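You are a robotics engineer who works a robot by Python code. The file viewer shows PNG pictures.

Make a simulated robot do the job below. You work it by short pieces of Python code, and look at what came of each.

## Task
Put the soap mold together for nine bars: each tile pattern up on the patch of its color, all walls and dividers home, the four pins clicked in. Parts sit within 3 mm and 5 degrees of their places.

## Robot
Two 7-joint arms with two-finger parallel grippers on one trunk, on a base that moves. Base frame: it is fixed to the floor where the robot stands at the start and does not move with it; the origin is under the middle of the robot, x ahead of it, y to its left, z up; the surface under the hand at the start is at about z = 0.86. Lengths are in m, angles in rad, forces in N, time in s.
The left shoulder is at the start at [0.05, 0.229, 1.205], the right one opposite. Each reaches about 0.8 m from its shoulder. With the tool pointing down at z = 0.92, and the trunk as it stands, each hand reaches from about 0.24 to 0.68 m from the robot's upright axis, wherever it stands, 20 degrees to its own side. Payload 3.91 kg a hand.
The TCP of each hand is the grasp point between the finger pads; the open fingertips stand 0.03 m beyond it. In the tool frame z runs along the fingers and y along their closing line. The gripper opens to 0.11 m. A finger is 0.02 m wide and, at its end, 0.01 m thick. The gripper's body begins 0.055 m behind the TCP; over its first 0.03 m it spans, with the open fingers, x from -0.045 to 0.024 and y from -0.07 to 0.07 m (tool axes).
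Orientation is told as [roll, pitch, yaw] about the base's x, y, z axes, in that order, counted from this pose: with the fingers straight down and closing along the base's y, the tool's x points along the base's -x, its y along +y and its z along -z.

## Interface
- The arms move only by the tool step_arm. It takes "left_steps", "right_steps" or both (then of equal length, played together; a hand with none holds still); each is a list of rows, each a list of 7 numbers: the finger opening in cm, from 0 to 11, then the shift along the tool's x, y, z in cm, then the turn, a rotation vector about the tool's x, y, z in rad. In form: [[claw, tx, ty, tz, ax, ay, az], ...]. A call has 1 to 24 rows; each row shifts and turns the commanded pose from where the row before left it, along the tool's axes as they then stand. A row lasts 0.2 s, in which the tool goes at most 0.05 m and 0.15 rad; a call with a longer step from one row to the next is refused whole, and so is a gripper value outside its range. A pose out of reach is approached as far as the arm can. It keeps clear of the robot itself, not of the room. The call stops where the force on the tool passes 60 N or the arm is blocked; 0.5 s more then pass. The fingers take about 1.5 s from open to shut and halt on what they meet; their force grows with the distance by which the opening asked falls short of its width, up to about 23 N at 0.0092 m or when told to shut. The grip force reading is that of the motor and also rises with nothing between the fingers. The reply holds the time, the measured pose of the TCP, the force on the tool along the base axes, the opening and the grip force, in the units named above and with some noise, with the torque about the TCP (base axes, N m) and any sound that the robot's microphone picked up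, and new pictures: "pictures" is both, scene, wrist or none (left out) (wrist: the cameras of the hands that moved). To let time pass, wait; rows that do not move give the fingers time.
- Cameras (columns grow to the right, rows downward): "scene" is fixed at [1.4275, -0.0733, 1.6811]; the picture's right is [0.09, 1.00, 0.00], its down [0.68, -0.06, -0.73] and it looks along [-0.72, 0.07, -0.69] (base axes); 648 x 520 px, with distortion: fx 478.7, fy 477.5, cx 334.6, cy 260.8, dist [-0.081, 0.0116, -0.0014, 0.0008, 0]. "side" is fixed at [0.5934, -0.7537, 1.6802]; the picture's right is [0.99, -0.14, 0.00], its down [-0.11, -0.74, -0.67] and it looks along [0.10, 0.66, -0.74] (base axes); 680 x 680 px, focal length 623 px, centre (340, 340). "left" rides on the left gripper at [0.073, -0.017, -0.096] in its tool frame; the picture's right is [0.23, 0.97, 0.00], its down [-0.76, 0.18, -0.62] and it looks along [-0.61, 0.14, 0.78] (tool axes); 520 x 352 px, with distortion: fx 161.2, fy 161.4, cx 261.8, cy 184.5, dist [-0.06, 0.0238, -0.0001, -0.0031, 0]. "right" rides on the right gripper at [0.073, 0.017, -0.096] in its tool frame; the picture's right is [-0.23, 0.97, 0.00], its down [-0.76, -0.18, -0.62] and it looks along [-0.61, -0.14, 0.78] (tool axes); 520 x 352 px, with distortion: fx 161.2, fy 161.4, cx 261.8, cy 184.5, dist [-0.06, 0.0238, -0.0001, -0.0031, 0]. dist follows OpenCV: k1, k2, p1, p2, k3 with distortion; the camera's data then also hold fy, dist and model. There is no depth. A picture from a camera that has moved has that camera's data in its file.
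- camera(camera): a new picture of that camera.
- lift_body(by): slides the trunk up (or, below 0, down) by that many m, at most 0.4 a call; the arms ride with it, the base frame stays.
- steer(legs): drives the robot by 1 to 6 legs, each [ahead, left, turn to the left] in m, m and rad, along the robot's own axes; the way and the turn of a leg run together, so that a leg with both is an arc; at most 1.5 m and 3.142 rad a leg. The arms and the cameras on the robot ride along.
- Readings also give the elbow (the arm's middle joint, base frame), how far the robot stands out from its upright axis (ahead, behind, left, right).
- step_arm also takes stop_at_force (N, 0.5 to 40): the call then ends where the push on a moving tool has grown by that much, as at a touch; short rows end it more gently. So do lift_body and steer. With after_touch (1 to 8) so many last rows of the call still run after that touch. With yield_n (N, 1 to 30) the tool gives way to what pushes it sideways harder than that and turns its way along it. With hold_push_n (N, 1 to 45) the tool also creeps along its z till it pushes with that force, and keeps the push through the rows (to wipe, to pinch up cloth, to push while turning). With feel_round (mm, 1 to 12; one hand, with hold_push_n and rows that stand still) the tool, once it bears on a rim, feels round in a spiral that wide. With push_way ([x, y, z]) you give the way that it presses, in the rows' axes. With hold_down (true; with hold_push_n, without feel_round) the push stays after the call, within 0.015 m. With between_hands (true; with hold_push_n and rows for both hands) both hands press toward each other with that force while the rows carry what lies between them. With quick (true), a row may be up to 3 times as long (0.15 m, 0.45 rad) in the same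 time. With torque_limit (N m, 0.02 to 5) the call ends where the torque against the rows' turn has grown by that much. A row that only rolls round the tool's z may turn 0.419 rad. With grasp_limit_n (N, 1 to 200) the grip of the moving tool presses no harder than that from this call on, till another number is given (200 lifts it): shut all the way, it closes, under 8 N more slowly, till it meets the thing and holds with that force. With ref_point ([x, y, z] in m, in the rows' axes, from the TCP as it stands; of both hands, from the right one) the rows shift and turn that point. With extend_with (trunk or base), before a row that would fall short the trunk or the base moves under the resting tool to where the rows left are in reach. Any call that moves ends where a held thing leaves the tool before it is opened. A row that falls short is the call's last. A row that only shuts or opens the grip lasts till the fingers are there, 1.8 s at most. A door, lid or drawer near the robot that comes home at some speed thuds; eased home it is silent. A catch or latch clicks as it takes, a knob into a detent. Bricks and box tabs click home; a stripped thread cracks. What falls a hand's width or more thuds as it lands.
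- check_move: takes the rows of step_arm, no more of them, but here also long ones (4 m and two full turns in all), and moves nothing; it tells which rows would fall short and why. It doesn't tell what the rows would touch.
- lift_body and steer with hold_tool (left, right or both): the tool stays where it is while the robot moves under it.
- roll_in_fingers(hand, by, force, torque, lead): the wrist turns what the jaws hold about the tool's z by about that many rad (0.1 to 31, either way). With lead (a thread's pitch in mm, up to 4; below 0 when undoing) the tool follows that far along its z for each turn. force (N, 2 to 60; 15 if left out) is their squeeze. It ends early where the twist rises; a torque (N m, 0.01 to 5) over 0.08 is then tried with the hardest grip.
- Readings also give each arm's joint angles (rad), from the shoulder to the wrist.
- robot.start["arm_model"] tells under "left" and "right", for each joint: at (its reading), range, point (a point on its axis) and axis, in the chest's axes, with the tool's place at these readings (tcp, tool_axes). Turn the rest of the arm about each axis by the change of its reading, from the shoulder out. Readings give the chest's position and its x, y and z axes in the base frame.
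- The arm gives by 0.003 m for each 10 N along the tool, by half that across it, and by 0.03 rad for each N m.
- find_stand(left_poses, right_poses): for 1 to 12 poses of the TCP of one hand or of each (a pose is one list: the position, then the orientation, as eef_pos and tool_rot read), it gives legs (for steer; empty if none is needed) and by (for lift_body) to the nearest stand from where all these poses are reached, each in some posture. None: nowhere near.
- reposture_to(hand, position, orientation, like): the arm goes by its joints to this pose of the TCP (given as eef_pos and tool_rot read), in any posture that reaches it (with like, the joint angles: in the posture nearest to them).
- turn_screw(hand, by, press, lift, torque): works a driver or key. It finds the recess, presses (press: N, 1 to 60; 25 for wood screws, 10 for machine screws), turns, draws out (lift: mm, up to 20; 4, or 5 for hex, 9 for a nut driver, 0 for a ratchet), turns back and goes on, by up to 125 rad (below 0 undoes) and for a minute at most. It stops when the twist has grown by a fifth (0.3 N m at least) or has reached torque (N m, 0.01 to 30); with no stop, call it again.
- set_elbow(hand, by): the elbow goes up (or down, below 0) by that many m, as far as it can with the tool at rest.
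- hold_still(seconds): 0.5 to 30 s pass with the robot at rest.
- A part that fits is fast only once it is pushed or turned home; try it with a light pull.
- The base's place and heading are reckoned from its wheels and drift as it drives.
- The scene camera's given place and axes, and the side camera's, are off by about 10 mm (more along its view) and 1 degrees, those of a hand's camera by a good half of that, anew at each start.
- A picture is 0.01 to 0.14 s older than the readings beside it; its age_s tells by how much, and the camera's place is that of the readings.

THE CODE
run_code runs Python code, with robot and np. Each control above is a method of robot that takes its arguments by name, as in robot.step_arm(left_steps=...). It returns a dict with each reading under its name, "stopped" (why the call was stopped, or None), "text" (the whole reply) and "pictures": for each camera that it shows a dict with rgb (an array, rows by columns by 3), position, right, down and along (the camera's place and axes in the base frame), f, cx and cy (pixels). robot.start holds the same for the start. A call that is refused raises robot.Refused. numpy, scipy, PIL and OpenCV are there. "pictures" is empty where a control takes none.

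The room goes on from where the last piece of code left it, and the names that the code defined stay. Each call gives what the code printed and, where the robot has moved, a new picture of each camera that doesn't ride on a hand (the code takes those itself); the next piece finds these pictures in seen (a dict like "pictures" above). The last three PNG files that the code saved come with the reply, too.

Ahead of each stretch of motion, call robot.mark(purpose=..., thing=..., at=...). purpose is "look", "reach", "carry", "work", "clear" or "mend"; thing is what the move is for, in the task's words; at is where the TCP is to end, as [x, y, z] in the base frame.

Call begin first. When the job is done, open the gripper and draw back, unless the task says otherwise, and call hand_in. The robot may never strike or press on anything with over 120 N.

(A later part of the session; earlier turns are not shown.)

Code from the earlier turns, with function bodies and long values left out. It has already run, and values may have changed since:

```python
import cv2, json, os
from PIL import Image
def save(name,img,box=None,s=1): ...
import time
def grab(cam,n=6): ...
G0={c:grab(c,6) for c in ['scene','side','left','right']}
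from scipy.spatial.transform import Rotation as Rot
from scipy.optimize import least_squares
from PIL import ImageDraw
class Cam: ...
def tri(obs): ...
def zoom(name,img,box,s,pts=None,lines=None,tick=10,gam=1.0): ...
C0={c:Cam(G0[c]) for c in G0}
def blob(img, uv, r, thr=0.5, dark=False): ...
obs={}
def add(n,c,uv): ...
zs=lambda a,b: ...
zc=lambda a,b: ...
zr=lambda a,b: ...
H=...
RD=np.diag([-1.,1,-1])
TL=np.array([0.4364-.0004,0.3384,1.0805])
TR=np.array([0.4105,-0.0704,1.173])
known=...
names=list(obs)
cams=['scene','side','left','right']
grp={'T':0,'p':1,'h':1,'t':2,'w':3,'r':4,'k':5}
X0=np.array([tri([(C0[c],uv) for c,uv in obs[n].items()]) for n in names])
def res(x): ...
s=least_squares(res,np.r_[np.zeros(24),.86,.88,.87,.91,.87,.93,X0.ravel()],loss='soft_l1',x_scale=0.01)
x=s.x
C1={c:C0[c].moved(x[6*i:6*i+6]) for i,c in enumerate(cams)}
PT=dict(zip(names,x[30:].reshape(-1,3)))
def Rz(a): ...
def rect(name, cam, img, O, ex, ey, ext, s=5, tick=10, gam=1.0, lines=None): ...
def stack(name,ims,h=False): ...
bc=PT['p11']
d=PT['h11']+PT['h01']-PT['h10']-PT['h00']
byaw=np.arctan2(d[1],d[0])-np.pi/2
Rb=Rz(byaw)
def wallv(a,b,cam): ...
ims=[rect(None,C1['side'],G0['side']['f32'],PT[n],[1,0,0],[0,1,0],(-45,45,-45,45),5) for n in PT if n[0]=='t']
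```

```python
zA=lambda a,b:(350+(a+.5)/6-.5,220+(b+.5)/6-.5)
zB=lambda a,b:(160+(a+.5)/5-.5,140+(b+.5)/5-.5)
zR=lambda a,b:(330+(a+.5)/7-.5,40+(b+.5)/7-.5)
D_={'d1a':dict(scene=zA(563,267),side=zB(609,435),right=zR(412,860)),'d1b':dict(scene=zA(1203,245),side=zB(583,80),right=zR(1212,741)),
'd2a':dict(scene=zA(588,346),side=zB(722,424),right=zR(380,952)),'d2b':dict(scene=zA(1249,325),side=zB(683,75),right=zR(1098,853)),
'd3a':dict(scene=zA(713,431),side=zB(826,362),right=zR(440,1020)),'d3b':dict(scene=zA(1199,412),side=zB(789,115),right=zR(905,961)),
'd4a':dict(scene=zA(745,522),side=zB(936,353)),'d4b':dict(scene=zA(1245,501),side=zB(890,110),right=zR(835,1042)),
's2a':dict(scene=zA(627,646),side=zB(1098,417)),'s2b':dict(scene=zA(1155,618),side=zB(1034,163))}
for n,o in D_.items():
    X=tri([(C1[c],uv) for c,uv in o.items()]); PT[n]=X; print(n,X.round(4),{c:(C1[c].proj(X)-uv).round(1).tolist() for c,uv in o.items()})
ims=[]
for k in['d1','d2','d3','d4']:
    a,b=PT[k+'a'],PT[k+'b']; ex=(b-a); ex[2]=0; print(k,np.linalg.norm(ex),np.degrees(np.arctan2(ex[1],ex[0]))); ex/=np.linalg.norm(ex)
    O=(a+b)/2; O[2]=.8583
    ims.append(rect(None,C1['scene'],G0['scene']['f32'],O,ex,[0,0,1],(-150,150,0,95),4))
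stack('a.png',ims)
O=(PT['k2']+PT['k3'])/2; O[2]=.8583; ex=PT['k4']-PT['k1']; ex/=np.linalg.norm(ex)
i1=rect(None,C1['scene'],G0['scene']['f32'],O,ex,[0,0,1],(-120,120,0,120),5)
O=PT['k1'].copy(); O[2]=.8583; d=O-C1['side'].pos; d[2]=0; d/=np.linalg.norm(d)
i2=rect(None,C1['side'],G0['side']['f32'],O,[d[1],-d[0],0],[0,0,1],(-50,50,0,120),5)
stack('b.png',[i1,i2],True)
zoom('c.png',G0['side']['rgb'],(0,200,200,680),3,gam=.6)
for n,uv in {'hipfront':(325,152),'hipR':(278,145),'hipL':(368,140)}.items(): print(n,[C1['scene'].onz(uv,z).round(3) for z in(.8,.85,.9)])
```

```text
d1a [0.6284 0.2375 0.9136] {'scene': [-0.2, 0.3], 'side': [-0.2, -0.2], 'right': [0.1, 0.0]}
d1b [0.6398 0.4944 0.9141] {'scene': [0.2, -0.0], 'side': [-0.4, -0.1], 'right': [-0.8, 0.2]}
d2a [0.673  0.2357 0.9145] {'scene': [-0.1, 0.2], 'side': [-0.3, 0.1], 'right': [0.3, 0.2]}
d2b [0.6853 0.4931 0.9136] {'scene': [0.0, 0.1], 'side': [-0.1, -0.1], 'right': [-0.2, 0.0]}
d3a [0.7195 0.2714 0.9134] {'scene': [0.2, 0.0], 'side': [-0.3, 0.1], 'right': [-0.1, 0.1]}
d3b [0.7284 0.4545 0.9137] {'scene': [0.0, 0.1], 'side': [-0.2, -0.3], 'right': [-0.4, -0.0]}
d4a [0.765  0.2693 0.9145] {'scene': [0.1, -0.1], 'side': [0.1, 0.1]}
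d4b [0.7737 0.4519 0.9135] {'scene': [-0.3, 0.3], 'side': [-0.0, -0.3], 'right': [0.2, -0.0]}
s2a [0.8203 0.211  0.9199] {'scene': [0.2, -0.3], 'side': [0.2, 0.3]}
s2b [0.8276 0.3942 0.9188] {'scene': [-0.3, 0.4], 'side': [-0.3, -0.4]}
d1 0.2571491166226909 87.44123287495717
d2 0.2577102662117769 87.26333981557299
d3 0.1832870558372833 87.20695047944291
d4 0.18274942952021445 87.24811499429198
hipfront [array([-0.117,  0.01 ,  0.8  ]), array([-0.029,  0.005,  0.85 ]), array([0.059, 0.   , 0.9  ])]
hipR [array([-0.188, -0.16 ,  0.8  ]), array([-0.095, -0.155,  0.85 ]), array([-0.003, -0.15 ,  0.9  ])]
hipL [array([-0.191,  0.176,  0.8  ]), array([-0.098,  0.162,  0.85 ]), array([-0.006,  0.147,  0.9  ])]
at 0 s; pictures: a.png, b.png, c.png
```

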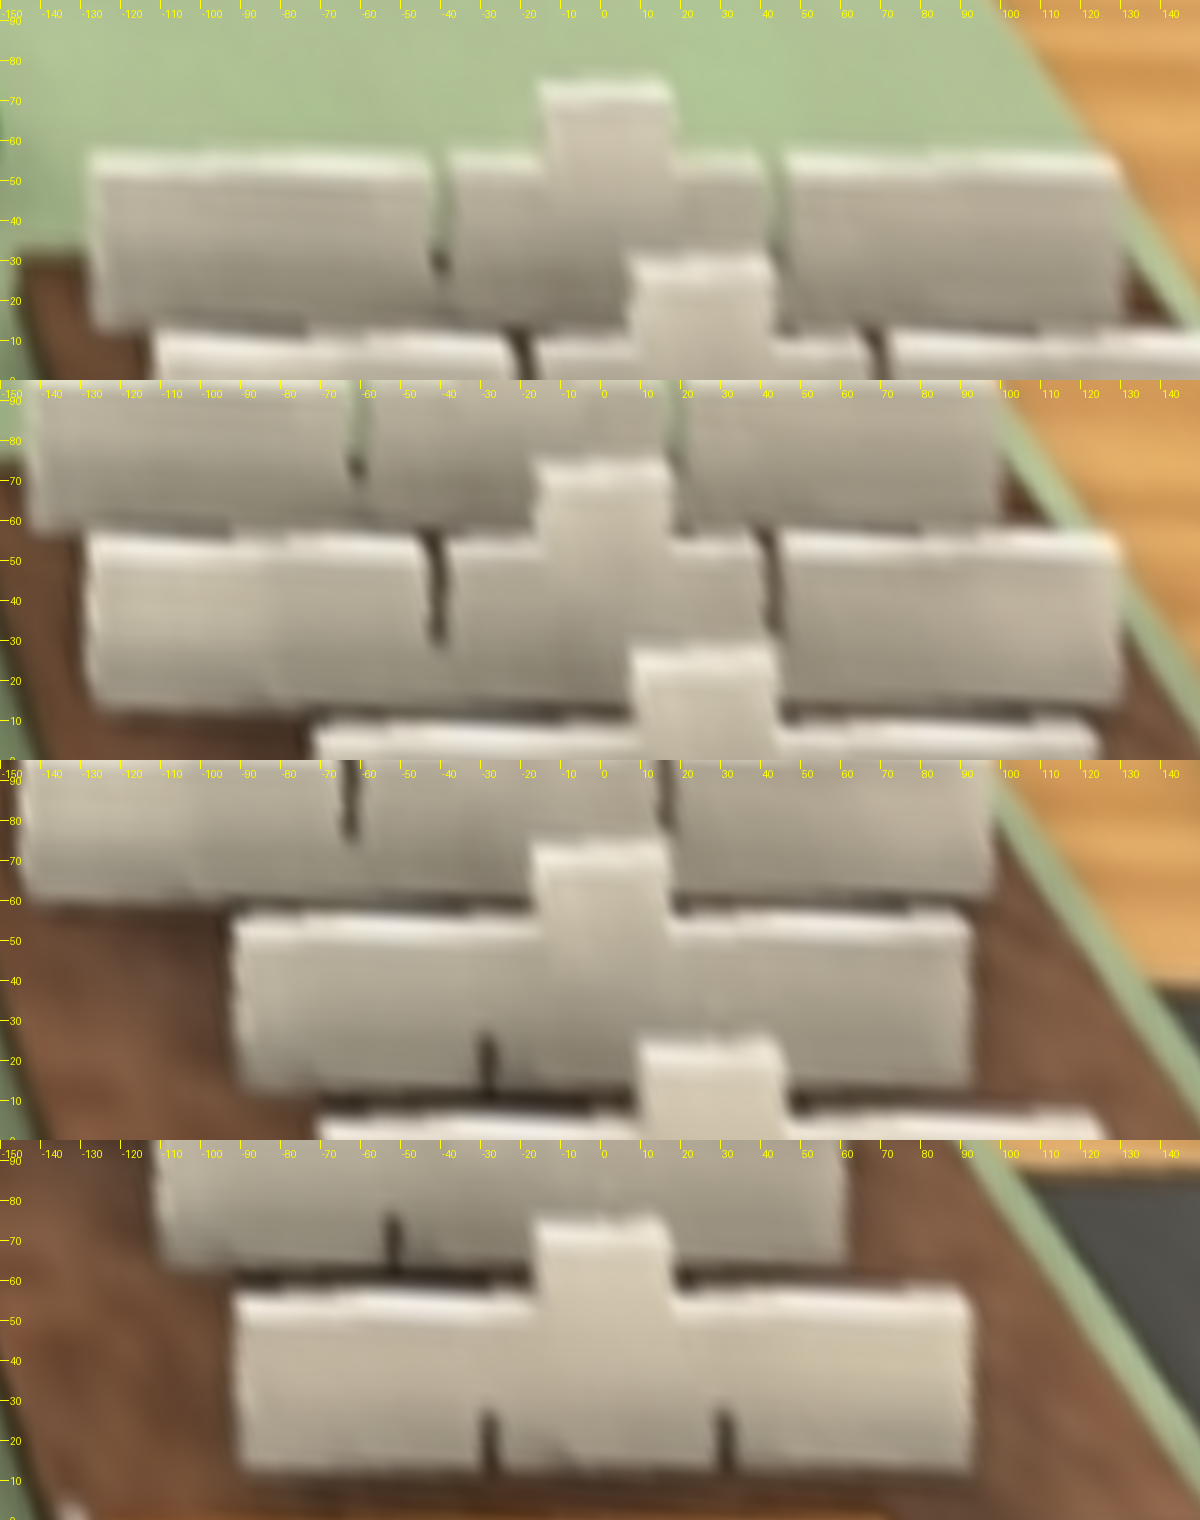

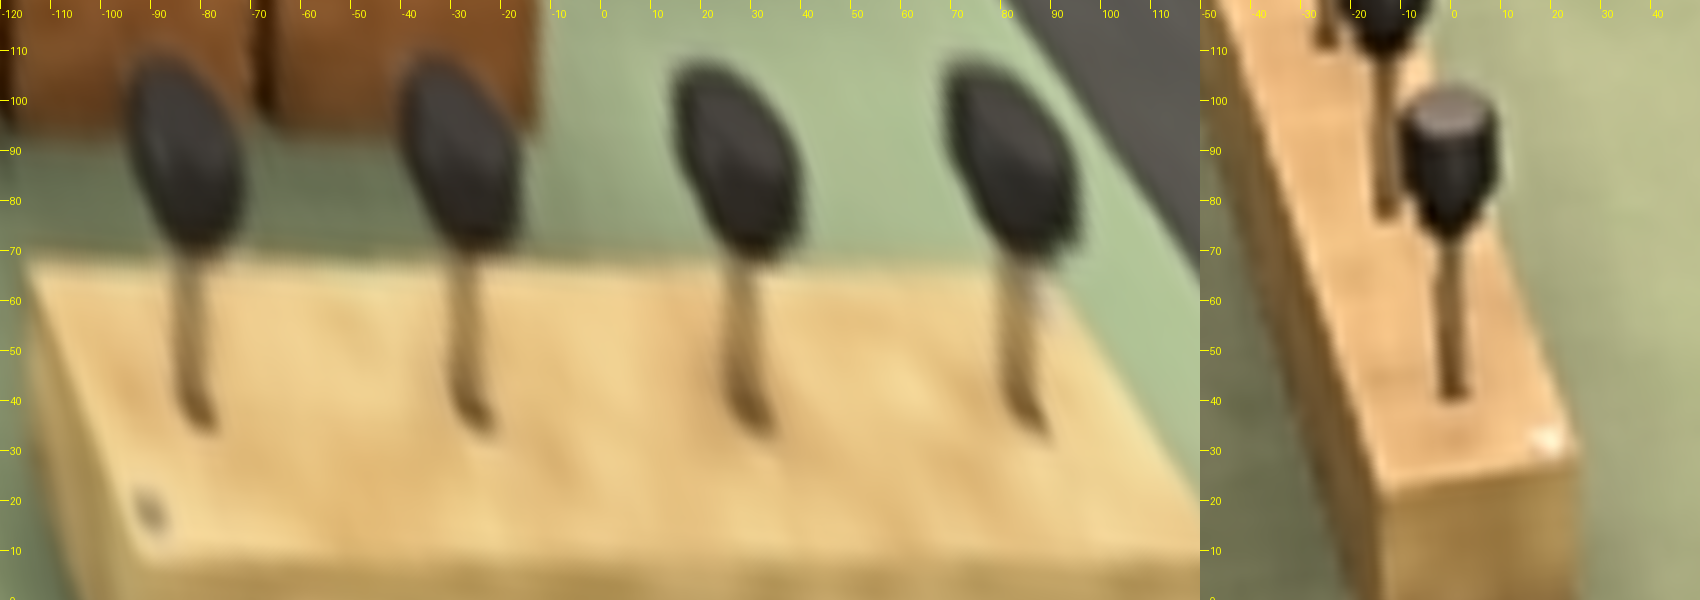

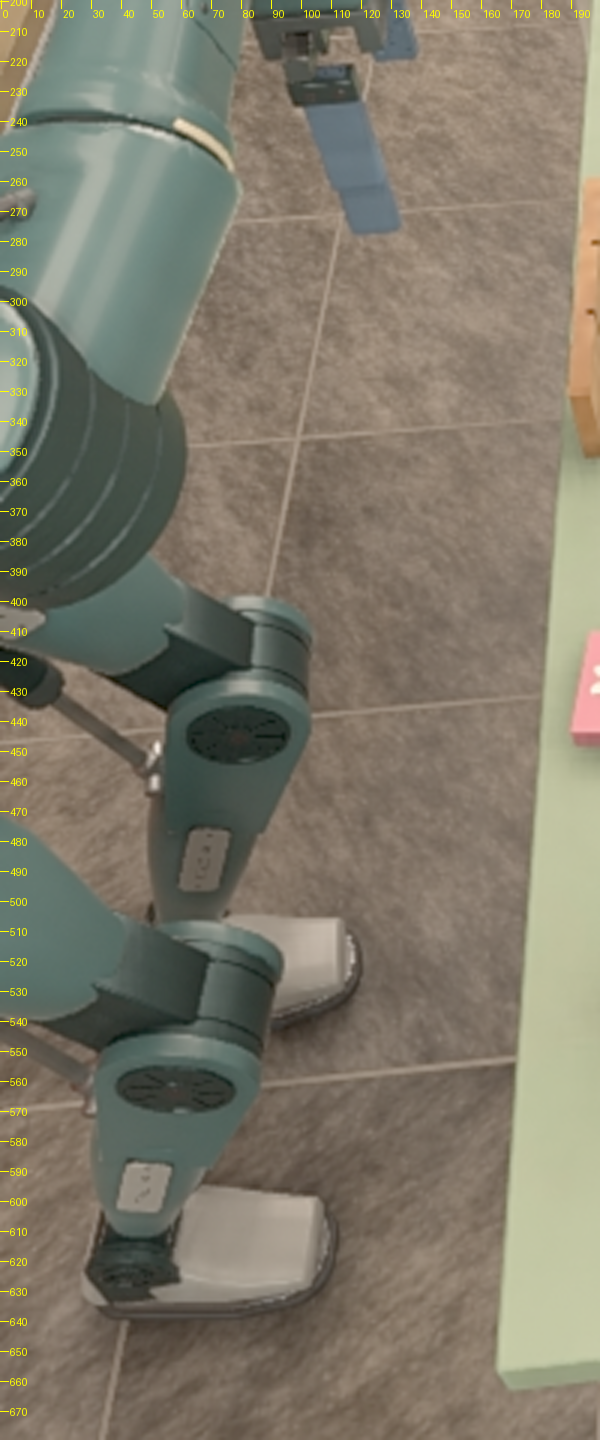

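```python
src=r'''
import numpy as np, cv2
from scipy.spatial.transform import Rotation as Rot
from scipy import ndimage as ndi
from functools import lru_cache
def rv(v):
    return cv2.Rodrigues(np.array(v,float))[0]
def Rz(a):
    c,s=np.cos(a),np.sin(a); return np.array([[c,-s,0],[s,c,0],[0,0,1.]])
def prism(poly,z0,z1,top=True,bot=True,vert=True):
    p=np.array(poly,float); q=np.roll(p,-1,0); n=len(p); E=[]
    c=lambda a,z:np.c_[a,np.full(n,z)]
    if top: E.append(np.stack([c(p,z1),c(q,z1)],1))
    if bot: E.append(np.stack([c(p,z0),c(q,z0)],1))
    if vert: E.append(np.stack([c(p,z0),c(p,z1)],1))
    return np.concatenate(E)
def rc(a,b,x=0,y=0): return [(x-a,y-b),(x+a,y-b),(x+a,y+b),(x-a,y+b)]
# every kind: origin at the middle of its underside (base, table: middle of the top); x is the long way of walls and dividers
def g_table(a,b,t): return prism(rc(a,b),-t,0,vert=False),[(-a,a,-b,b,-t,0)],None
def g_tile(a,b,h): return prism(rc(a,b),0,h),[(-a,a,-b,b,0,h)],None
def g_base(a,b,t,fa,fb,fh,pa,pb,pu,pv,qa,qb,ra,rh,sv,hu,hv):
    E=[prism(rc(a,b),-t,0),prism(rc(fa,fb),0,fh,vert=False)]; B=[(-a,a,-b,b,-t,0)]
    for i in(-1,0,1):
        for j in(-1,0,1):
            E+=[prism(rc(pa,pb,i*pu,j*pv),0,fh,vert=False),prism(rc(qa,qb,i*pu,j*pv),0,0.0004,bot=False,vert=False)]
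    us=[-fa,-pu-pa,-pu+pa,-pa,pa,pu-pa,pu+pa,fa]; vs=[-fb,-pv-pb,-pv+pb,-pb,pb,pv-pb,pv+pb,fb]
    for k in range(4): B+=[(us[2*k],us[2*k+1],-fb,fb,0,fh),(-fa,fa,vs[2*k],vs[2*k+1],0,fh)]
    n=sum(len(e) for e in E)
    for s in(-1,1):
        x0,x1=sorted((s*ra,s*(ra+.01))); B.append((x0,x1,-sv-.01,sv+.01,0,rh)); E.append(prism([(x0,-sv-.01),(x1,-sv-.01),(x1,sv+.01),(x0,sv+.01)],0,rh,vert=False))
        for t_ in(-1,1):
            x0,x1=sorted((s*ra,s*(ra-.018))); y0,y1=sorted((t_*sv,t_*(sv+.01))); B.append((x0,x1,y0,y1,0,rh))
    E=np.concatenate(E); use=np.arange(len(E))<n
    return E,B,use
def g_lw(a,b,h,g0,g1,gd,n,nw,nd,hv):
    G=[(-g1,-g0,gd),(-n-nw,-n+nw,nd),(n-nw,n+nw,nd),(g0,g1,gd)]
    p=[(a,b),(a,-b),(-a,-b),(-a,b)]; B=[(-a,a,-b,b-gd,0,h)]; x=-a
    for x0,x1,d in G:
        p+=[(x0,b),(x0,b-d),(x1,b-d),(x1,b)]; B.append((x,x0,-b,b,0,h)); x=x1
    B.append((x,a,-b,b,0,h)); B.append((-g0,g0,-b,b-nd,0,h))
    return prism(p,0,h),B,None
def g_sw(a,b,h,n,nw,nd):
    p=[(a,b),(a,-b),(-a,-b),(-a,b)]; B=[(-a,a,-b,b-nd,0,h)]; x=-a
    for x0,x1 in[(-n-nw,-n+nw),(n-nw,n+nw)]:
        p+=[(x0,b),(x0,b-nd),(x1,b-nd),(x1,b)]; B.append((x,x0,-b,b,0,h)); x=x1
    B.append((x,a,-b,b,0,h))
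    return prism(p,0,h),B,None
def g_div(a,b,h,ta,th,n,nw,up):
    m=h/2
    if up: p=[(-a,0),(a,0),(a,h),(n+nw,h),(n+nw,m),(n-nw,m),(n-nw,h),(ta,h),(ta,h+th),(-ta,h+th),(-ta,h),(-n+nw,h),(-n+nw,m),(-n-nw,m),(-n-nw,h),(-a,h)]
    else: p=[(-a,0),(-n-nw,0),(-n-nw,m),(-n+nw,m),(-n+nw,0),(n-nw,0),(n-nw,m),(n+nw,m),(n+nw,0),(a,0),(a,h),(ta,h),(ta,h+th),(-ta,h+th),(-ta,h),(-a,h)]
    E=prism(p,-b,b,vert=False)[:,:,[0,2,1]]
    B=[(-a,a,-b,b,0,m) if up else(-a,a,-b,b,m,h),(-a,-n-nw,-b,b,0,h),(-n+nw,n-nw,-b,b,0,h),(n+nw,a,-b,b,0,h),(-ta,ta,-b,b,m,h+th)]
    return E,B,None
def g_hand(w):
    B=[(-.045,.026,-.075,.075,-.085,-.053),(-.05,.034,-.07,.07,-.13,-.07),(-.055,.045,-.05,.05,-.26,-.12),(.055,.095,-.045,.045,-.125,-.0975)]
    for s in(-1,1):
        for x,t,z0,z1 in[(.0115,.012,-.01,.0315),(.013,.018,-.06,.007),(.016,.024,-.07,-.04)]:
            y0,y1=sorted((s*(w/2-.0012),s*(w/2+t))); B.append((-x,x,y0,y1,z0,z1))
    return np.zeros((0,2,3)),B,None
KIND={'table':(g_table,'T.a T.b T.t'),'tile':(g_tile,'t.a t.b t.h'),
'base':(g_base,'B.a B.b B.t B.fa B.fb B.fh B.pa B.pb B.pu B.pv B.qa B.qb B.ra B.rh B.sv B.hu B.hv'),
'lw':(g_lw,'L.a L.b L.h L.g0 L.g1 L.gd L.n L.nw L.nd B.hv'),'sw':(g_sw,'S.a S.b S.h S.n L.nw L.nd'),
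'dl':(lambda *a:g_div(*a,True),'DL.a D.b D.h D.ta D.th L.n D.nw'),'ds':(lambda *a:g_div(*a,False),'DS.a D.b D.h D.ta D.th S.n D.nw'),
'rack':(g_tile,'R.a R.b R.h'),'block':(g_tile,'K.a K.b K.h')}
KIND={k:(lru_cache(256)(f),s.split()) for k,(f,s) in KIND.items()}
SIX=['x','y','z','rx','ry','rz']
class World:
    def __init__(s,Cam):
        s.P={}; s.prior={}; s.ob={}; s.im={}; s.Cam=Cam; s.sd={}; s.bodymask={}
    def set(s,k,v,sig=None,mean=None):
        s.P[k]=float(v)
        if sig is not None: s.prior[k]=(float(v if mean is None else mean),sig)
    def six(s,n,v,sig):
        for k,a,b in zip(SIX,v,sig): s.set(n+'.'+k,a,b if b else None)
    def v(s,n): return np.array([s.P[n+'.'+k] for k in SIX])
    def T(s,n):
        v=s.v(n); return Rz(v[5])@rv([v[3],v[4],0]),v[:3]
    def add(s,n,kind,parent,v,sig):
        s.ob[n]=(kind,parent); s.six(n,v,sig)
    def tool(s,im,hand):
        R,t=im['tool'][hand]; k=im['name']+'.'+hand
        if k+'.x' in s.P:
            v=s.v(k); R=rv(v[3:])@R; t=t+v[:3]
        Ro,to=s.T(im['odo']); return Ro@R,Ro@t+to
    def pose(s,n,im=None):
        R,t=s.T(n); par=s.ob[n][1]
        if par is None: return R,t
        if par in('left','right'):
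            Rp,tp=s.tool(im,par); Rp=Rp@np.diag([-1.,1,-1])   # upright tool frame: as the base frame at rot 0
        elif par=='ontable': return R,t+[0,0,s.P['table.z']]
        else: Rp,tp=s.pose(par,im)
        return Rp@R,Rp@t+tp
    def deps(s,n,im):
        d=[n+'.'+k for k in SIX]; par=s.ob[n][1]
        if par in('left','right'): d+=s.tooldeps(im,par)
        elif par=='ontable': d+=['table.z']
        elif par: d+=s.deps(par,im)
        return d
    def tooldeps(s,im,h): return [im['odo']+'.'+k for k in SIX]+[im['name']+'.'+h+'.'+k for k in SIX]
    def cam(s,im):
        c=im['cam']; v=s.v('cam.'+c)
        if c in('scene','side'): return im['c0'].moved(v)
        R,t=s.tool(im,c); Rm,tm=s.mount[c]
        return s.Cam(im['c0'].p,t+R@(tm+v[:3]),R@rv(v[3:])@Rm)
    def camdeps(s,im):
        c=im['cam']; return ['cam.'+c+'.'+k for k in SIX]+(s.tooldeps(im,c) if c in('left','right') else [])+['bias.'+c]
    def geom(s,n):
        f,ks=KIND[s.ob[n][0]]; return f(*[s.P[k] for k in ks])
    def hidden(s,im,X,c):
        hid=np.zeros(len(X),bool); L=[]
        for n in im['objs']:
            if s.ob[n][0] in KIND: L.append((s.pose(n,im),s.geom(n)[1]))
            elif s.ob[n][0]=='pin':
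                h=s.P['P.h']; L.append((s.pose(n,im),[(-.011,.011,-.011,.011,h-.025,h+.001),(-.0035,.0035,-.0035,.0035,0,h)]))
        for h in im['tool']:
            B=g_hand(im['w'][h])[1]
            if h==im['cam']: B=B[4:]
            else: B=[np.array(b)+np.array([-1,1,-1,1,-1,1])*.003 for b in B]
            L.append((s.tool(im,h),B))
        for (R,t),B in L:
            o=(c-t)@R; d=(X-c)@R; d=np.where(abs(d)<1e-12,1e-12,d); B=np.array(B)
            lo=B[:,0::2]+.00012; hi=B[:,1::2]-.00012
            t0=(lo[None]-o)/d[:,None]; t1=(hi[None]-o)/d[:,None]
            a=np.minimum(t0,t1).max(2); b=np.maximum(t0,t1).min(2)
            hid|=((a<b)&(a<1)&(b>0)).any(1)
        for A,Bp,r in im.get('caps',[]):
            for u in np.linspace(0,1,12):
                q=A+(Bp-A)*u; d=X-c; tt=np.clip(((q-c)*d).sum(1)/(d*d).sum(1),0,1)
                hid|=np.linalg.norm(c+d*tt[:,None]-q,axis=1)<r
        return hid
    def samples(s,im,step=1.0):
        C=s.cam(im); Hh,W=im['img'].shape[:2]; out=[]
        for oi,n in enumerate(im['objs']):
            if s.ob[n][0] not in KIND: continue
            E,B,use=s.geom(n); R,t=s.pose(n,im); Ew=E@R.T+t
            dist=np.linalg.norm(Ew-C.pos,axis=2); Ln=np.linalg.norm(Ew[:,1]-Ew[:,0],axis=1)
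            dm=np.minimum(dist.min(1),np.linalg.norm(Ew.mean(1)-C.pos,axis=1))
            N=np.clip((Ln*C.f/dm/step).astype(int),2,700); ei=np.repeat(np.arange(len(E)),N); u=np.concatenate([(np.arange(k)+.5)/k for k in N])
            X=Ew[ei,0]+(Ew[ei,1]-Ew[ei,0])*u[:,None]; dX=(Ew[ei,1]-Ew[ei,0])/Ln[ei,None]
            cc=(X-C.pos)@C.R; ok=(cc[:,2]>.02)&(np.hypot(cc[:,0],cc[:,1])<1.9*cc[:,2])
            X,dX,ei,u=X[ok],dX[ok],ei[ok],u[ok]
            uv=C.proj(X); tg=C.proj(X+dX*1e-4)-uv; tg/=np.linalg.norm(tg,axis=1,keepdims=True)+1e-12
            ok=(uv[:,0]>4)&(uv[:,0]<W-5)&(uv[:,1]>4)&(uv[:,1]<Hh-5)
            us=np.ones(len(E),bool) if use is None else use
            out.append(np.c_[np.full(len(X),oi),ei,u,uv,tg,X,us[ei]][ok])
        S=np.concatenate(out)
        if im['cam'] in s.bodymask: S=S[~s.bodymask[im['cam']][S[:,4].round().astype(int),S[:,3].round().astype(int)]]
        return S[~s.hidden(im,S[:,7:10],C.pos)]
    def measure(s,im,rng=2.0,dmin=2.4,thr=5):
        from scipy.spatial import cKDTree
        S=s.samples(im); key=S[:,0]*1000+S[:,1]; uv=S[:,3:5]; tg=S[:,5:7]; nr=np.c_[-tg[:,1],tg[:,0]]
        pr=cKDTree(uv).query_pairs(dmin,output_type='ndarray'); pr=pr[key[pr[:,0]]!=key[pr[:,1]]]
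        pr=np.r_[pr,pr[:,::-1]]; dd=uv[pr[:,1]]-uv[pr[:,0]]
        pr=pr[abs((dd*tg[pr[:,0]]).sum(1))<1.6]
        ok=S[:,10]>0; ok[pr[:,0]]=False
        ok&=np.array([n not in im.get('skip',()) for n in im['objs']])[S[:,0].astype(int)]
        cell=np.c_[key,(uv/2.5).astype(int)]; first=np.zeros(len(S),bool); idx=np.flatnonzero(ok); first[idx[np.unique(cell[idx],axis=0,return_index=True)[1]]]=True
        S,uv,tg,nr,key=S[first],uv[first],tg[first],nr[first],key[first]
        if len(S)==0: im['m']=None; return
        ds=np.arange(-rng-1.5,rng+1.51,.25); pf=0
        for a in(-1,0,1):
            q=(uv[:,None]+a*tg[:,None]+ds[None,:,None]*nr[:,None]).astype(np.float32)
            pf=pf+cv2.remap(im['img'],q[...,0],q[...,1],cv2.INTER_LINEAR)/3
        g=ndi.gaussian_filter1d(pf,2.0,axis=1,order=1,mode='nearest')*4
        Y=g@np.array([.3,.59,.11]); mag=np.sqrt(Y**2+.5*((g[...,0]-Y)**2+(g[...,2]-Y)**2))
        pk=(mag[:,1:-1]>=mag[:,:-2])&(mag[:,1:-1]>mag[:,2:])&(abs(ds[1:-1])<=rng)
        sc=np.where(pk,mag[:,1:-1]*np.exp(-.5*(ds[1:-1]/rng)**2),0); j=sc.argmax(1)+1; i=np.arange(len(S))
        m=mag[i,j]; good=(sc.max(1)>0)&(m>thr)
        den=mag[i,j-1]-2*m+mag[i,j+1]; d=ds[j]+.25*np.clip(.5*(mag[i,j-1]-mag[i,j+1])/np.where(den==0,-1,den),-.5,.5)
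        cnt={k:c for k,c in zip(*np.unique(key[good],return_counts=True))}
        nn=np.array([cnt.get(k,1) for k in key])
        sig=np.sqrt(.15**2+(2.0/np.maximum(m,1))**2)*np.sqrt(1+nn/4)
        im['m']=dict(oi=S[good,0].astype(int),ei=S[good,1].astype(int),u=S[good,2],q=(uv+d[:,None]*nr)[good],n=nr[good],sig=sig[good],y=np.tanh(Y[i,j]/40)[good])
    def ptw(s,im,n):
        m=im['m']; k=m['oi']==im['objs'].index(n); E=s.geom(n)[0]; R,t=s.pose(n,im); e=E[m['ei'][k]]
        return k,(e[:,0]+(e[:,1]-e[:,0])*m['u'][k,None])@R.T+t
    def resid(s,im,free=None):
        m=im.get('m'); C=s.cam(im); rs=[]; sg=[]; J={}
        if m is not None and len(m['u']):
            ns=[im['objs'][i] for i in np.unique(m['oi'])]; X=np.zeros((len(m['u']),3))
            for n in ns: k,x=s.ptw(im,n); X[k]=x
            f=lambda C,X:((C.proj(X)-m['q'])*m['n']).sum(1)-s.P['bias.'+im['cam']]*m['y']
            r=f(C,X)
            if free is not None:
                dep={n:set(s.deps(n,im)+KIND[s.ob[n][0]][1]) for n in ns}; cd=set(s.camdeps(im))
                for p in (cd.union(*dep.values()))&free:
                    v=s.P[p]; s.P[p]=v+1e-6; X2=X.copy()
                    for n in ns:
                        if p in dep[n]: k,x=s.ptw(im,n); X2[k]=x
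                    J[p]=(f(s.cam(im) if p in cd else C,X2)-r)/1e-6; s.P[p]=v
            yield r,m['sig'],J,True
        if im.get('pts'):
            def f():
                C=s.cam(im); o=[]
                for n,loc,uv,_ in im['pts']:
                    R,t=s.tool(im,n) if n in('left','right') else s.pose(n,im)
                    l=loc(s.P) if callable(loc) else loc
                    o.append(C.proj(R@np.array(l)+t)-uv)
                return np.concatenate(o)
            r=f(); J={}
            if free is not None:
                d=set(s.camdeps(im))|{'B.hu','B.hv','L.h','P.h','P.c','B.pu','B.pv','t.h','F.x','F.z'}
                for n,*_ in im['pts']: d|=set(s.tooldeps(im,n) if n in('left','right') else s.deps(n,im))
                for p in d&free:
                    v=s.P[p]; s.P[p]=v+1e-6; J[p]=(f()-r)/1e-6; s.P[p]=v
            yield r,np.repeat([p[3] for p in im['pts']],2),J,False
    def solve(s,ims,free=None,it=3,c=.6):
        free=set(s.prior) if free is None else set(free)&set(s.prior)
        for _ in range(it):
            blocks=[b for n in ims for b in s.resid(s.im[n],free)]
            ks=sorted({p for b in blocks for p in b[2]}); ix={p:i for i,p in enumerate(ks)}
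            A=np.diag([1/s.prior[p][1]**2 for p in ks]); g=np.array([(s.P[p]-s.prior[p][0])/s.prior[p][1]**2 for p in ks])
            for r,sg,J,e in blocks:
                if not J: continue
                w=1/sg**2/((1+(r/c)**2)**2 if e else (1+(r/(3*sg+c))**2)); i=[ix[p] for p in J]; Jm=np.array(list(J.values()))
                A[np.ix_(i,i)]+=(Jm*w)@Jm.T; g[i]+=Jm@(w*r)
            sc=1/np.sqrt(np.diag(A)); Ci=np.linalg.inv(A*sc*sc[:,None])*sc*sc[:,None]; dx=-Ci@g
            for p,d in zip(ks,dx): s.P[p]+=d
        s.sd.update(zip(ks,np.sqrt(np.diag(Ci))))
    def fit(s,ims,free=None,sched=((4,2.0),(2.5,1.0),(1.5,.6),(1.5,.5)),others=()):
        for rng,c in sched:
            for n in ims: s.measure(s.im[n],rng)
            s.solve(list(ims)+list(others),free,2,c)
    def report(s,n):
        im=s.im[n]; o=[]
        for r,sg,J,e in s.resid(im):
            if e: o.append('%d edges med %.2f px; '%(len(r),np.median(abs(r)))+' '.join('%s:%d/%.2f'%(im['objs'][i],(im['m']['oi']==i).sum(),np.median(abs(r[im['m']['oi']==i]))) for i in np.unique(im['m']['oi'])))
            else: o.append('pts '+str(r.round(1).tolist()))
        print(n,' | '.join(o))
'''
open('wm.py','w').write(src); exec(src)
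W=World(Cam)
mm=1e-3
dims={'T.a':279,'T.b':523,'T.t':25,'t.a':19.5,'t.b':30.2,'t.h':14,'B.a':124.5,'B.b':185,'B.t':22,'B.fa':86,'B.fb':124,'B.fh':4,'B.pa':20.7,'B.pb':31.6,'B.pu':58.8,'B.pv':84,'B.qa':11,'B.qb':20,'B.ra':105,'B.rh':6,'B.sv':167,'B.hu':95.5,'B.hv':152.8,
'L.a':166.5,'L.b':9,'L.h':60,'L.g0':123,'L.g1':136.5,'L.gd':6,'L.n':42,'L.nw':2.4,'L.nd':5,'S.a':91.8,'S.b':6,'S.h':60,'S.n':29.4,'DL.a':128.5,'DS.a':91.3,'D.b':1.5,'D.h':55.5,'D.ta':16,'D.th':18,'D.nw':2.4,'R.a':85,'R.b':146,'R.h':15,'K.a':20,'K.b':103,'K.h':40,'P.h':97,'P.c':8.5,'F.x':8.5,'F.z':30}
for k,v in dims.items(): W.set(k,v*mm,.01 if k[0] in'TRK' else .002)
for k in['D.b','D.nw','L.nw','L.nd','L.gd']: W.prior[k]=(W.P[k],.0004)
W.prior['F.z']=(.03,.001)
for c in cams: W.set('bias.'+c,0,.3)
# tool poses at the start, from the hand cameras' reported places and the nominal mounts
def mount_nom(h):
    p=G0[h]; C=Cam(p); r=robot.start['arm_model'][h]
    return C
for h in('left','right'):
    am=robot.start['arm_model'][h]; Rt=np.array(am['tool_axes']).T; tt=np.array(am['tcp'])+[0,0,1.2055]; C=C0[h]
    print(h,((C.pos-tt)@Rt).round(4),(Rt.T@C.R).T.round(4))
```

```text
left [ 0.0734 -0.016  -0.0933] [[ 2.271e-01  9.739e-01  5.000e-04]
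 [-7.609e-01  1.778e-01 -6.240e-01]
 [-6.078e-01  1.413e-01  7.814e-01]]
right [ 0.0716  0.0173 -0.0962] [[-2.269e-01  9.739e-01 -5.000e-04]
 [-7.613e-01 -1.777e-01 -6.236e-01]
 [-6.074e-01 -1.411e-01  7.817e-01]]
at 0 s; pictures: none, as the robot has not moved
```

```python
AM=robot.start['arm_model']
def fk(h,q,full=False):
    a=AM[h]; R=np.eye(3); t=np.zeros(3); pts=[]; axs=[]
    for i in range(7):
        p=np.array(a['point'][i]); ax=np.array(a['axis'][i]); ax=ax/np.linalg.norm(ax)
        pts.append(R@p+t); axs.append(R@ax)
        Ri=rv(ax*(q[i]-a['at'][i])); t=t+R@(p-Ri@p); R=R@Ri
    Rt=np.array(a['tool_axes']).T; U,_,V=np.linalg.svd(Rt)
    o=(R@U@V,R@np.array(a['tcp'])+t)
    return o+(np.array(pts),np.array(axs)) if full else o
def orth(R): U,_,V=np.linalg.svd(R); return U@V
W.mount={'left':(orth(np.array([[.227,.9739,0],[-.7611,.1774,-.6238],[-.6076,.1416,.7815]]).T),np.array([.073,-.017,-.096])),
         'right':(orth(np.array([[-.227,.9739,0],[-.7611,-.1774,-.6238],[-.6076,-.1416,.7815]]).T),np.array([.073,.017,-.096]))}
def Rtool(rpy): return Rot.from_euler('xyz',rpy).as_matrix()@RD
for i,c in enumerate(cams):
    if i<2: W.six('cam.'+c,x[6*i:6*i+6],[.012]*3+[.015]*3)
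    else: W.six('cam.'+c,np.r_[RD@x[6*i:6*i+3],RD@x[6*i+3:6*i+6]],[.005]*3+[.01]*3)
    for k in SIX: W.prior['cam.%s.%s'%(c,k)]=(0,W.prior['cam.%s.%s'%(c,k)][1])
W.six('odo0',np.zeros(6),[0]*6)
zt=.8585
tc=(PT['Tnr']+PT['Tfl']+PT['Tnl']+PT['Tfr'])/4
W.add('table','table',None,[tc[0],tc[1],zt,0,0,-.042],[.02,.02,.005,0,0,.05])
fl=[.01,.01,0,0,0,.1]
W.add('base','base',None,[bc[0],bc[1],.8809,0,0,byaw],[.01,.01,.005,0,0,.1])
for n,a in dict(PA=82,PB=71,PC=88,GA=23,GB=19,GC=33,GD=44,BA=25,BB=-2).items():
    W.add(n,'tile','ontable',[*PT['t'+n][:2],0,0,0,np.radians(a-90)],fl)
def ang(a,b): d=b-a; return np.arctan2(d[1],d[0])
mid=lambda a,b:(PT[a]+PT[b])/2
W.add('LW1','lw','ontable',[*mid('w1a','w1b')[:2],0,0,0,ang(PT['w1a'],PT['w1b'])],fl)
W.add('LW2','lw','ontable',[*mid('w2a','w2b')[:2],0,0,0,ang(PT['w2a'],PT['w2b'])],fl)
W.add('SW1','sw','ontable',[*(mid('ws1','ws2')[:2]+[-.0035,-.002]),0,0,0,np.radians(-92.5)],fl)
W.add('SW2','sw','ontable',[*mid('s2a','s2b')[:2],0,0,0,np.radians(-92.4)],fl)
for k,kind in[('d1','dl'),('d2','dl'),('d3','ds'),('d4','ds')]:
    W.add(k.upper(),kind,'ontable',[*mid(k+'a',k+'b')[:2],0,0,0,np.radians(87.4)],[.01,.01,0,.02,0,.05])
W.add('rack','rack','ontable',[*mid('rk1','rk2')[:2],0,0,0,-.042],fl)
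W.add('block','block','ontable',[*mid('k2','k3')[:2],0,0,0,-.042],fl)
for i in range(1,5): W.add('pin%d'%i,'pin','ontable',[*PT['k%d'%i][:2],0,0,0,0],[.01,.01,0,0,0,0])
NOW=list(W.ob)
def bodymask(img,poly):
    m=np.zeros(img.shape[:2],np.uint8); cv2.fillPoly(m,[np.array(poly,np.int32)],1); return m>0
W.bodymask['left']=bodymask(G0['left']['rgb'],[(0,265),(24,244),(30,218),(65,192),(88,174),(125,177),(128,187),(280,216),(400,232),(440,292),(486,351),(0,351)])
W.bodymask['right']=bodymask(G0['right']['rgb'],[(70,351),(72,325),(120,256),(143,217),(360,184),(380,182),(393,197),(391,230),(456,320),(452,351)])
def addim(name,cam,p,tool,w,odo,objs=None,sig=(.0007,.001),**kw):
    im=dict(name=name,cam=cam,img=p['f32'] if 'f32' in p else p['rgb'].astype(np.float32),c0=Cam(p),tool=tool,w=w,odo=odo,objs=list(NOW if objs is None else objs),**kw)
    W.im[name]=im
    for h in tool: W.six(name+'.'+h,np.zeros(6),[sig[0]]*3+[sig[1]]*3)
    return im
T0={'left':(orth(np.array(AM['left']['tool_axes']).T),np.array([.4364,.3385,1.0800])),'right':(orth(np.array(AM['right']['tool_axes']).T),np.array([.4108,-.0706,1.1730]))}
for c in cams: addim('s0'+c,c,G0[c],T0,{'left':.11,'right':.11},'odo0')
hole=lambda i,j:(lambda P:(i*P['B.hu'],j*P['B.hv'],0))
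for c in cams:
    pts=[]
    for n,o in obs.items():
        if c not in o: continue
        if n[0]=='h': pts.append(('base',hole(2*int(n[1])-1,2*int(n[2])-1),o[c],.2))
        if n[0]=='k': pts.append(('pin'+n[1],lambda P:(0,0,P['P.h']-P['P.c']),o[c],.5))
    for cc,Pw,uv,sg in known:
        if cc!=c: continue
        h='left' if Pw[1]>.15 else 'right'; l=RD@(Pw-(TL if h=='left' else TR))
        if c in('left','right'): pts.append((h,(lambda l:lambda P:(np.sign(l[0])*P['F.x'],l[1],P['F.z']))(l),np.array(uv),1.))
        else: pts.append((h,l,np.array(uv),1.))
    W.im['s0'+c]['pts']=pts
def overlay(name,imn,box=None,s=3,gam=1.,meas=True):
    im=W.im[imn]; S=W.samples(im,.5); Hh,Ww=im['img'].shape[:2]; box=box or(0,0,Ww,Hh)
    box=(max(int(box[0]),0),max(int(box[1]),0),box[2],box[3])
    o=zoom(None,im['img'],box,s,tick=20,gam=gam); D=ImageDraw.Draw(o)
    for u,v in (S[:,3:5]-box[:2]+.5)*s-.5: D.point((u,v),fill=(0,255,255))
    if meas and im.get('m'):
        for u,v in (im['m']['q']-box[:2]+.5)*s-.5: D.point([(u,v),(u+1,v),(u,v+1),(u+1,v+1)],fill=(255,0,0))
    if name: o.save(name)
    return o
S0=['s0'+c for c in cams]
t0=time.time(); W.fit(S0,sched=((3,1.5),(2.5,1.),(2,.7),(1.5,.5))); print(time.time()-t0)
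for n in S0: W.report(n)
def showdims(): print(' '.join('%s=%.2f(%.2f)'%(k,W.P[k]*1e3,W.sd.get(k,0)*1e3) for k in dims))
def showob(ns):
    for n in ns: print(n,(W.v(n)[:3]*1e3).round(1),np.degrees(W.v(n)[3:]).round(2),'sd',[round(W.sd.get(n+'.'+k,0)*(1e3 if len(k)==1 else 57.3),2) for k in SIX])
showdims(); showob(NOW+['cam.'+c for c in cams]); print([W.P['bias.'+c] for c in cams])
overlay('a.png','s0side',(170,140,580,630),3); overlay('b.png','s0scene',(60,210,640,450),3); overlay('c.png','s0right',(100,80,520,240),4)
```

```text
10.032266616821289
s0scene 2363 edges med 0.10 px; table:753/0.20 base:446/0.08 PA:23/0.07 PB:39/0.07 PC:45/0.10 GA:43/0.10 GB:47/0.06 GC:59/0.09 GD:68/0.06 BA:30/0.13 BB:52/0.10 LW1:156/0.06 LW2:230/0.09 SW1:76/0.09 SW2:91/0.07 D1:2/0.03 D2:2/0.15 D3:6/0.01 D4:6/0.04 rack:53/0.07 block:136/0.13 | pts [-0.1, 0.0, 0.0, 0.1, -0.1, 0.0, 0.0, 0.0, -0.1, 0.2, -0.2, 0.4, -0.1, 0.1, -0.1, 0.1, 0.2, -0.6, 0.8, -0.3, 0.2, -0.3]
s0side 3132 edges med 0.10 px; table:776/0.17 base:802/0.11 PA:44/0.07 PB:58/0.07 PC:36/0.09 GA:56/0.06 GB:57/0.10 GC:54/0.08 GD:47/0.08 BA:82/0.07 BB:70/0.09 LW1:331/0.10 LW2:328/0.05 SW1:62/0.24 SW2:86/0.08 D4:2/0.06 rack:154/0.13 block:87/0.08 | pts [-0.1, 0.2, 0.1, 0.1, 0.0, 0.2, -0.1, 0.2, -0.1, -0.2, -0.3, -0.2, -0.1, -0.2, -0.1, -0.1, -0.4, -0.9, -0.5, 0.0, -0.2, -0.1]
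s0left 785 edges med 0.10 px; table:299/0.11 base:152/0.07 GA:17/0.09 SW1:196/0.09 D1:7/0.06 D2:1/0.02 rack:113/0.14 | pts [0.6, 0.4, 0.8, 0.3, -1.0, 0.1, -0.1, -1.2]
s0right 828 edges med 0.11 px; table:344/0.15 base:158/0.09 PA:15/0.52 PB:22/0.13 GA:24/0.19 LW1:32/0.15 SW1:101/0.09 D1:6/0.44 D2:3/0.09 D3:5/0.24 D4:1/0.05 rack:117/0.05 | pts [-0.2, 0.1, -0.2, 0.2, 0.4, -0.4, -0.2, 1.8, -0.5, -0.2, -0.9, 0.3]
T.a=279.06(0.54) T.b=523.80(1.00) T.t=29.12(0.37) t.a=19.83(0.05) t.b=30.76(0.07) t.h=14.03(0.11) B.a=124.98(0.25) B.b=184.82(0.37) B.t=20.33(0.19) B.fa=85.95(0.19) B.fb=123.93(0.28) B.fh=3.67(0.09) B.pa=20.47(0.10) B.pb=31.33(0.09) B.pu=58.91(0.12) B.pv=84.01(0.17) B.qa=10.84(0.05) B.qb=19.94(0.06) B.ra=105.00(2.00) B.rh=6.00(2.00) B.sv=167.00(2.00) B.hu=95.63(0.23) B.hv=153.05(0.32) L.a=166.78(0.33) L.b=8.86(0.04) L.h=60.21(0.17) L.g0=123.54(0.27) L.g1=136.71(0.33) L.gd=6.43(0.10) L.n=42.23(0.40) L.nw=2.73(0.21) L.nd=5.03(0.17) S.a=90.74(0.23) S.b=5.85(0.04) S.h=60.09(0.18) S.n=29.93(0.31) DL.a=128.56(0.57) DS.a=91.31(1.93) D.b=1.49(0.37) D.h=56.40(1.53) D.ta=16.50(0.64) D.th=18.90(1.53) D.nw=2.40(0.40) R.a=84.93(0.20) R.b=142.27(0.30) R.h=15.98(0.18) K.a=20.01(0.10) K.b=104.88(0.24) K.h=40.16(0.21) P.h=96.91(1.45) P.c=8.59(1.45) F.x=8.59(0.35) F.z=29.00(0.81)
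table [718.1   2.3 858.8] [ 0.    0.   -2.46] sd [np.float64(0.84), np.float64(0.79), np.float64(0.91), 0.0, 0.0, np.float64(0.11)]
base [ 692.8 -108.2  880.8] [  0.     0.   -13.25] sd [np.float64(0.89), np.float64(0.83), np.float64(0.89), 0.0, 0.0, np.float64(0.12)]
PA [ 471.8 -189.6    0. ] [ 0.    0.   -9.03] sd [np.float64(0.83), np.float64(0.82), 0.0, 0.0, 0.0, np.float64(0.37)]
PB [ 539.9 -444.8    0. ] [  0.     0.   -19.14] sd [np.float64(1.27), np.float64(1.23), 0.0, 0.0, 0.0, np.float64(0.27)]
PC [910.1  56.1   0. ] [ 0.    0.   -2.77] sd [np.float64(1.12), np.float64(1.06), 0.0, 0.0, 0.0, np.float64(0.36)]
GA [549.6 206.4   0. ] [  0.     0.   -67.44] sd [np.float64(0.64), np.float64(0.59), 0.0, 0.0, 0.0, np.float64(0.39)]
GB [769.3 153.1   0. ] [  0.     0.   -71.36] sd [np.float64(0.89), np.float64(0.82), 0.0, 0.0, 0.0, np.float64(0.39)]
GC [891.  152.5   0. ] [  0.     0.   -56.13] sd [np.float64(1.08), np.float64(1.02), 0.0, 0.0, 0.0, np.float64(0.35)]
GD [925.1 -95.5   0. ] [  0.    0.  -45.8] sd [np.float64(1.22), np.float64(1.15), 0.0, 0.0, 0.0, np.float64(0.33)]
BA [ 680.1 -454.1    0. ] [  0.     0.   -66.15] sd [np.float64(1.37), np.float64(1.3), 0.0, 0.0, 0.0, np.float64(0.24)]
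BB [ 782.3 -447.8    0. ] [  0.     0.   -92.33] sd [np.float64(1.45), np.float64(1.37), 0.0, 0.0, 0.0, np.float64(0.24)]
LW1 [ 645.1 -366.8    0. ] [ 0.   0.  -2.4] sd [np.float64(1.2), np.float64(1.14), 0.0, 0.0, 0.0, np.float64(0.12)]
LW2 [ 931.5 -322.8    0. ] [ 0.    0.   82.69] sd [np.float64(1.45), np.float64(1.37), 0.0, 0.0, 0.0, np.float64(0.12)]
SW1 [463.   67.8   0. ] [  0.     0.   -92.92] sd [np.float64(0.56), np.float64(0.56), 0.0, 0.0, 0.0, np.float64(0.12)]
SW2 [826.1 304.7   0. ] [  0.     0.   -92.28] sd [np.float64(1.04), np.float64(1.0), 0.0, 0.0, 0.0, np.float64(0.13)]
D1 [637.4 366.1   0. ] [ 0.29  0.   88.32] sd [np.float64(1.84), np.float64(0.94), 0.0, np.float64(1.07), 0.0, np.float64(0.61)]
D2 [678.7 364.8   0. ] [ 0.09  0.   86.85] sd [np.float64(2.7), np.float64(1.06), 0.0, np.float64(1.13), 0.0, np.float64(1.14)]
D3 [724.4 363.    0. ] [ 0.    0.   87.34] sd [np.float64(4.22), np.float64(2.18), 0.0, np.float64(1.0), 0.0, np.float64(2.62)]
D4 [770.1 360.8   0. ] [7.000e-02 0.000e+00 8.737e+01] sd [np.float64(4.24), np.float64(2.22), 0.0, np.float64(0.98), 0.0, np.float64(2.61)]
rack [703.4 363.6   0. ] [ 0.    0.   -2.44] sd [np.float64(0.93), np.float64(0.85), 0.0, 0.0, 0.0, np.float64(0.12)]
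block [903.3 355.1   0. ] [ 0.    0.   -2.44] sd [np.float64(1.19), np.float64(1.13), 0.0, 0.0, 0.0, np.float64(0.13)]
pin1 [898.8 271.4   0. ] [0. 0. 0.] sd [np.float64(1.35), np.float64(1.38), 0.0, 0.0, 0.0, 0.0]
pin2 [900.8 326.5   0. ] [0. 0. 0.] sd [np.float64(1.39), np.float64(1.43), 0.0, 0.0, 0.0, 0.0]
pin3 [903.4 381.6   0. ] [0. 0. 0.] sd [np.float64(1.43), np.float64(1.49), 0.0, 0.0, 0.0, 0.0]
pin4 [905.5 436.3   0. ] [0. 0. 0.] sd [np.float64(1.48), np.float64(1.55), 0.0, 0.0, 0.0, 0.0]
cam.scene [ -7.8   1.  -10.8] [-0.57  0.95  0.52] sd [np.float64(2.08), np.float64(2.07), np.float64(1.36), np.float64(0.02), np.float64(0.02), np.float64(0.12)]
cam.side [-7.5 -3.5 -0.9] [-0.02 -0.5  -0.53] sd [np.float64(1.89), np.float64(1.79), np.float64(1.4), np.float64(0.02), np.float64(0.03), np.float64(0.11)]
cam.left [-8.9  3.3  3.8] [ 0.38 -0.24 -1.3 ] sd [np.float64(0.54), np.float64(0.47), np.float64(0.91), np.float64(0.07), np.float64(0.08), np.float64(0.13)]
cam.right [  1.5   5.  -11.4] [ 0.31 -0.46  0.09] sd [np.float64(0.61), np.float64(0.54), np.float64(0.96), np.float64(0.06), np.float64(0.09), np.float64(0.13)]
[np.float64(0.191467920385051), np.float64(0.1430593985438647), np.float64(0.2966677812492283), np.float64(0.27159697362317387)]
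at 0 s; pictures: a.png, b.png, c.png
```

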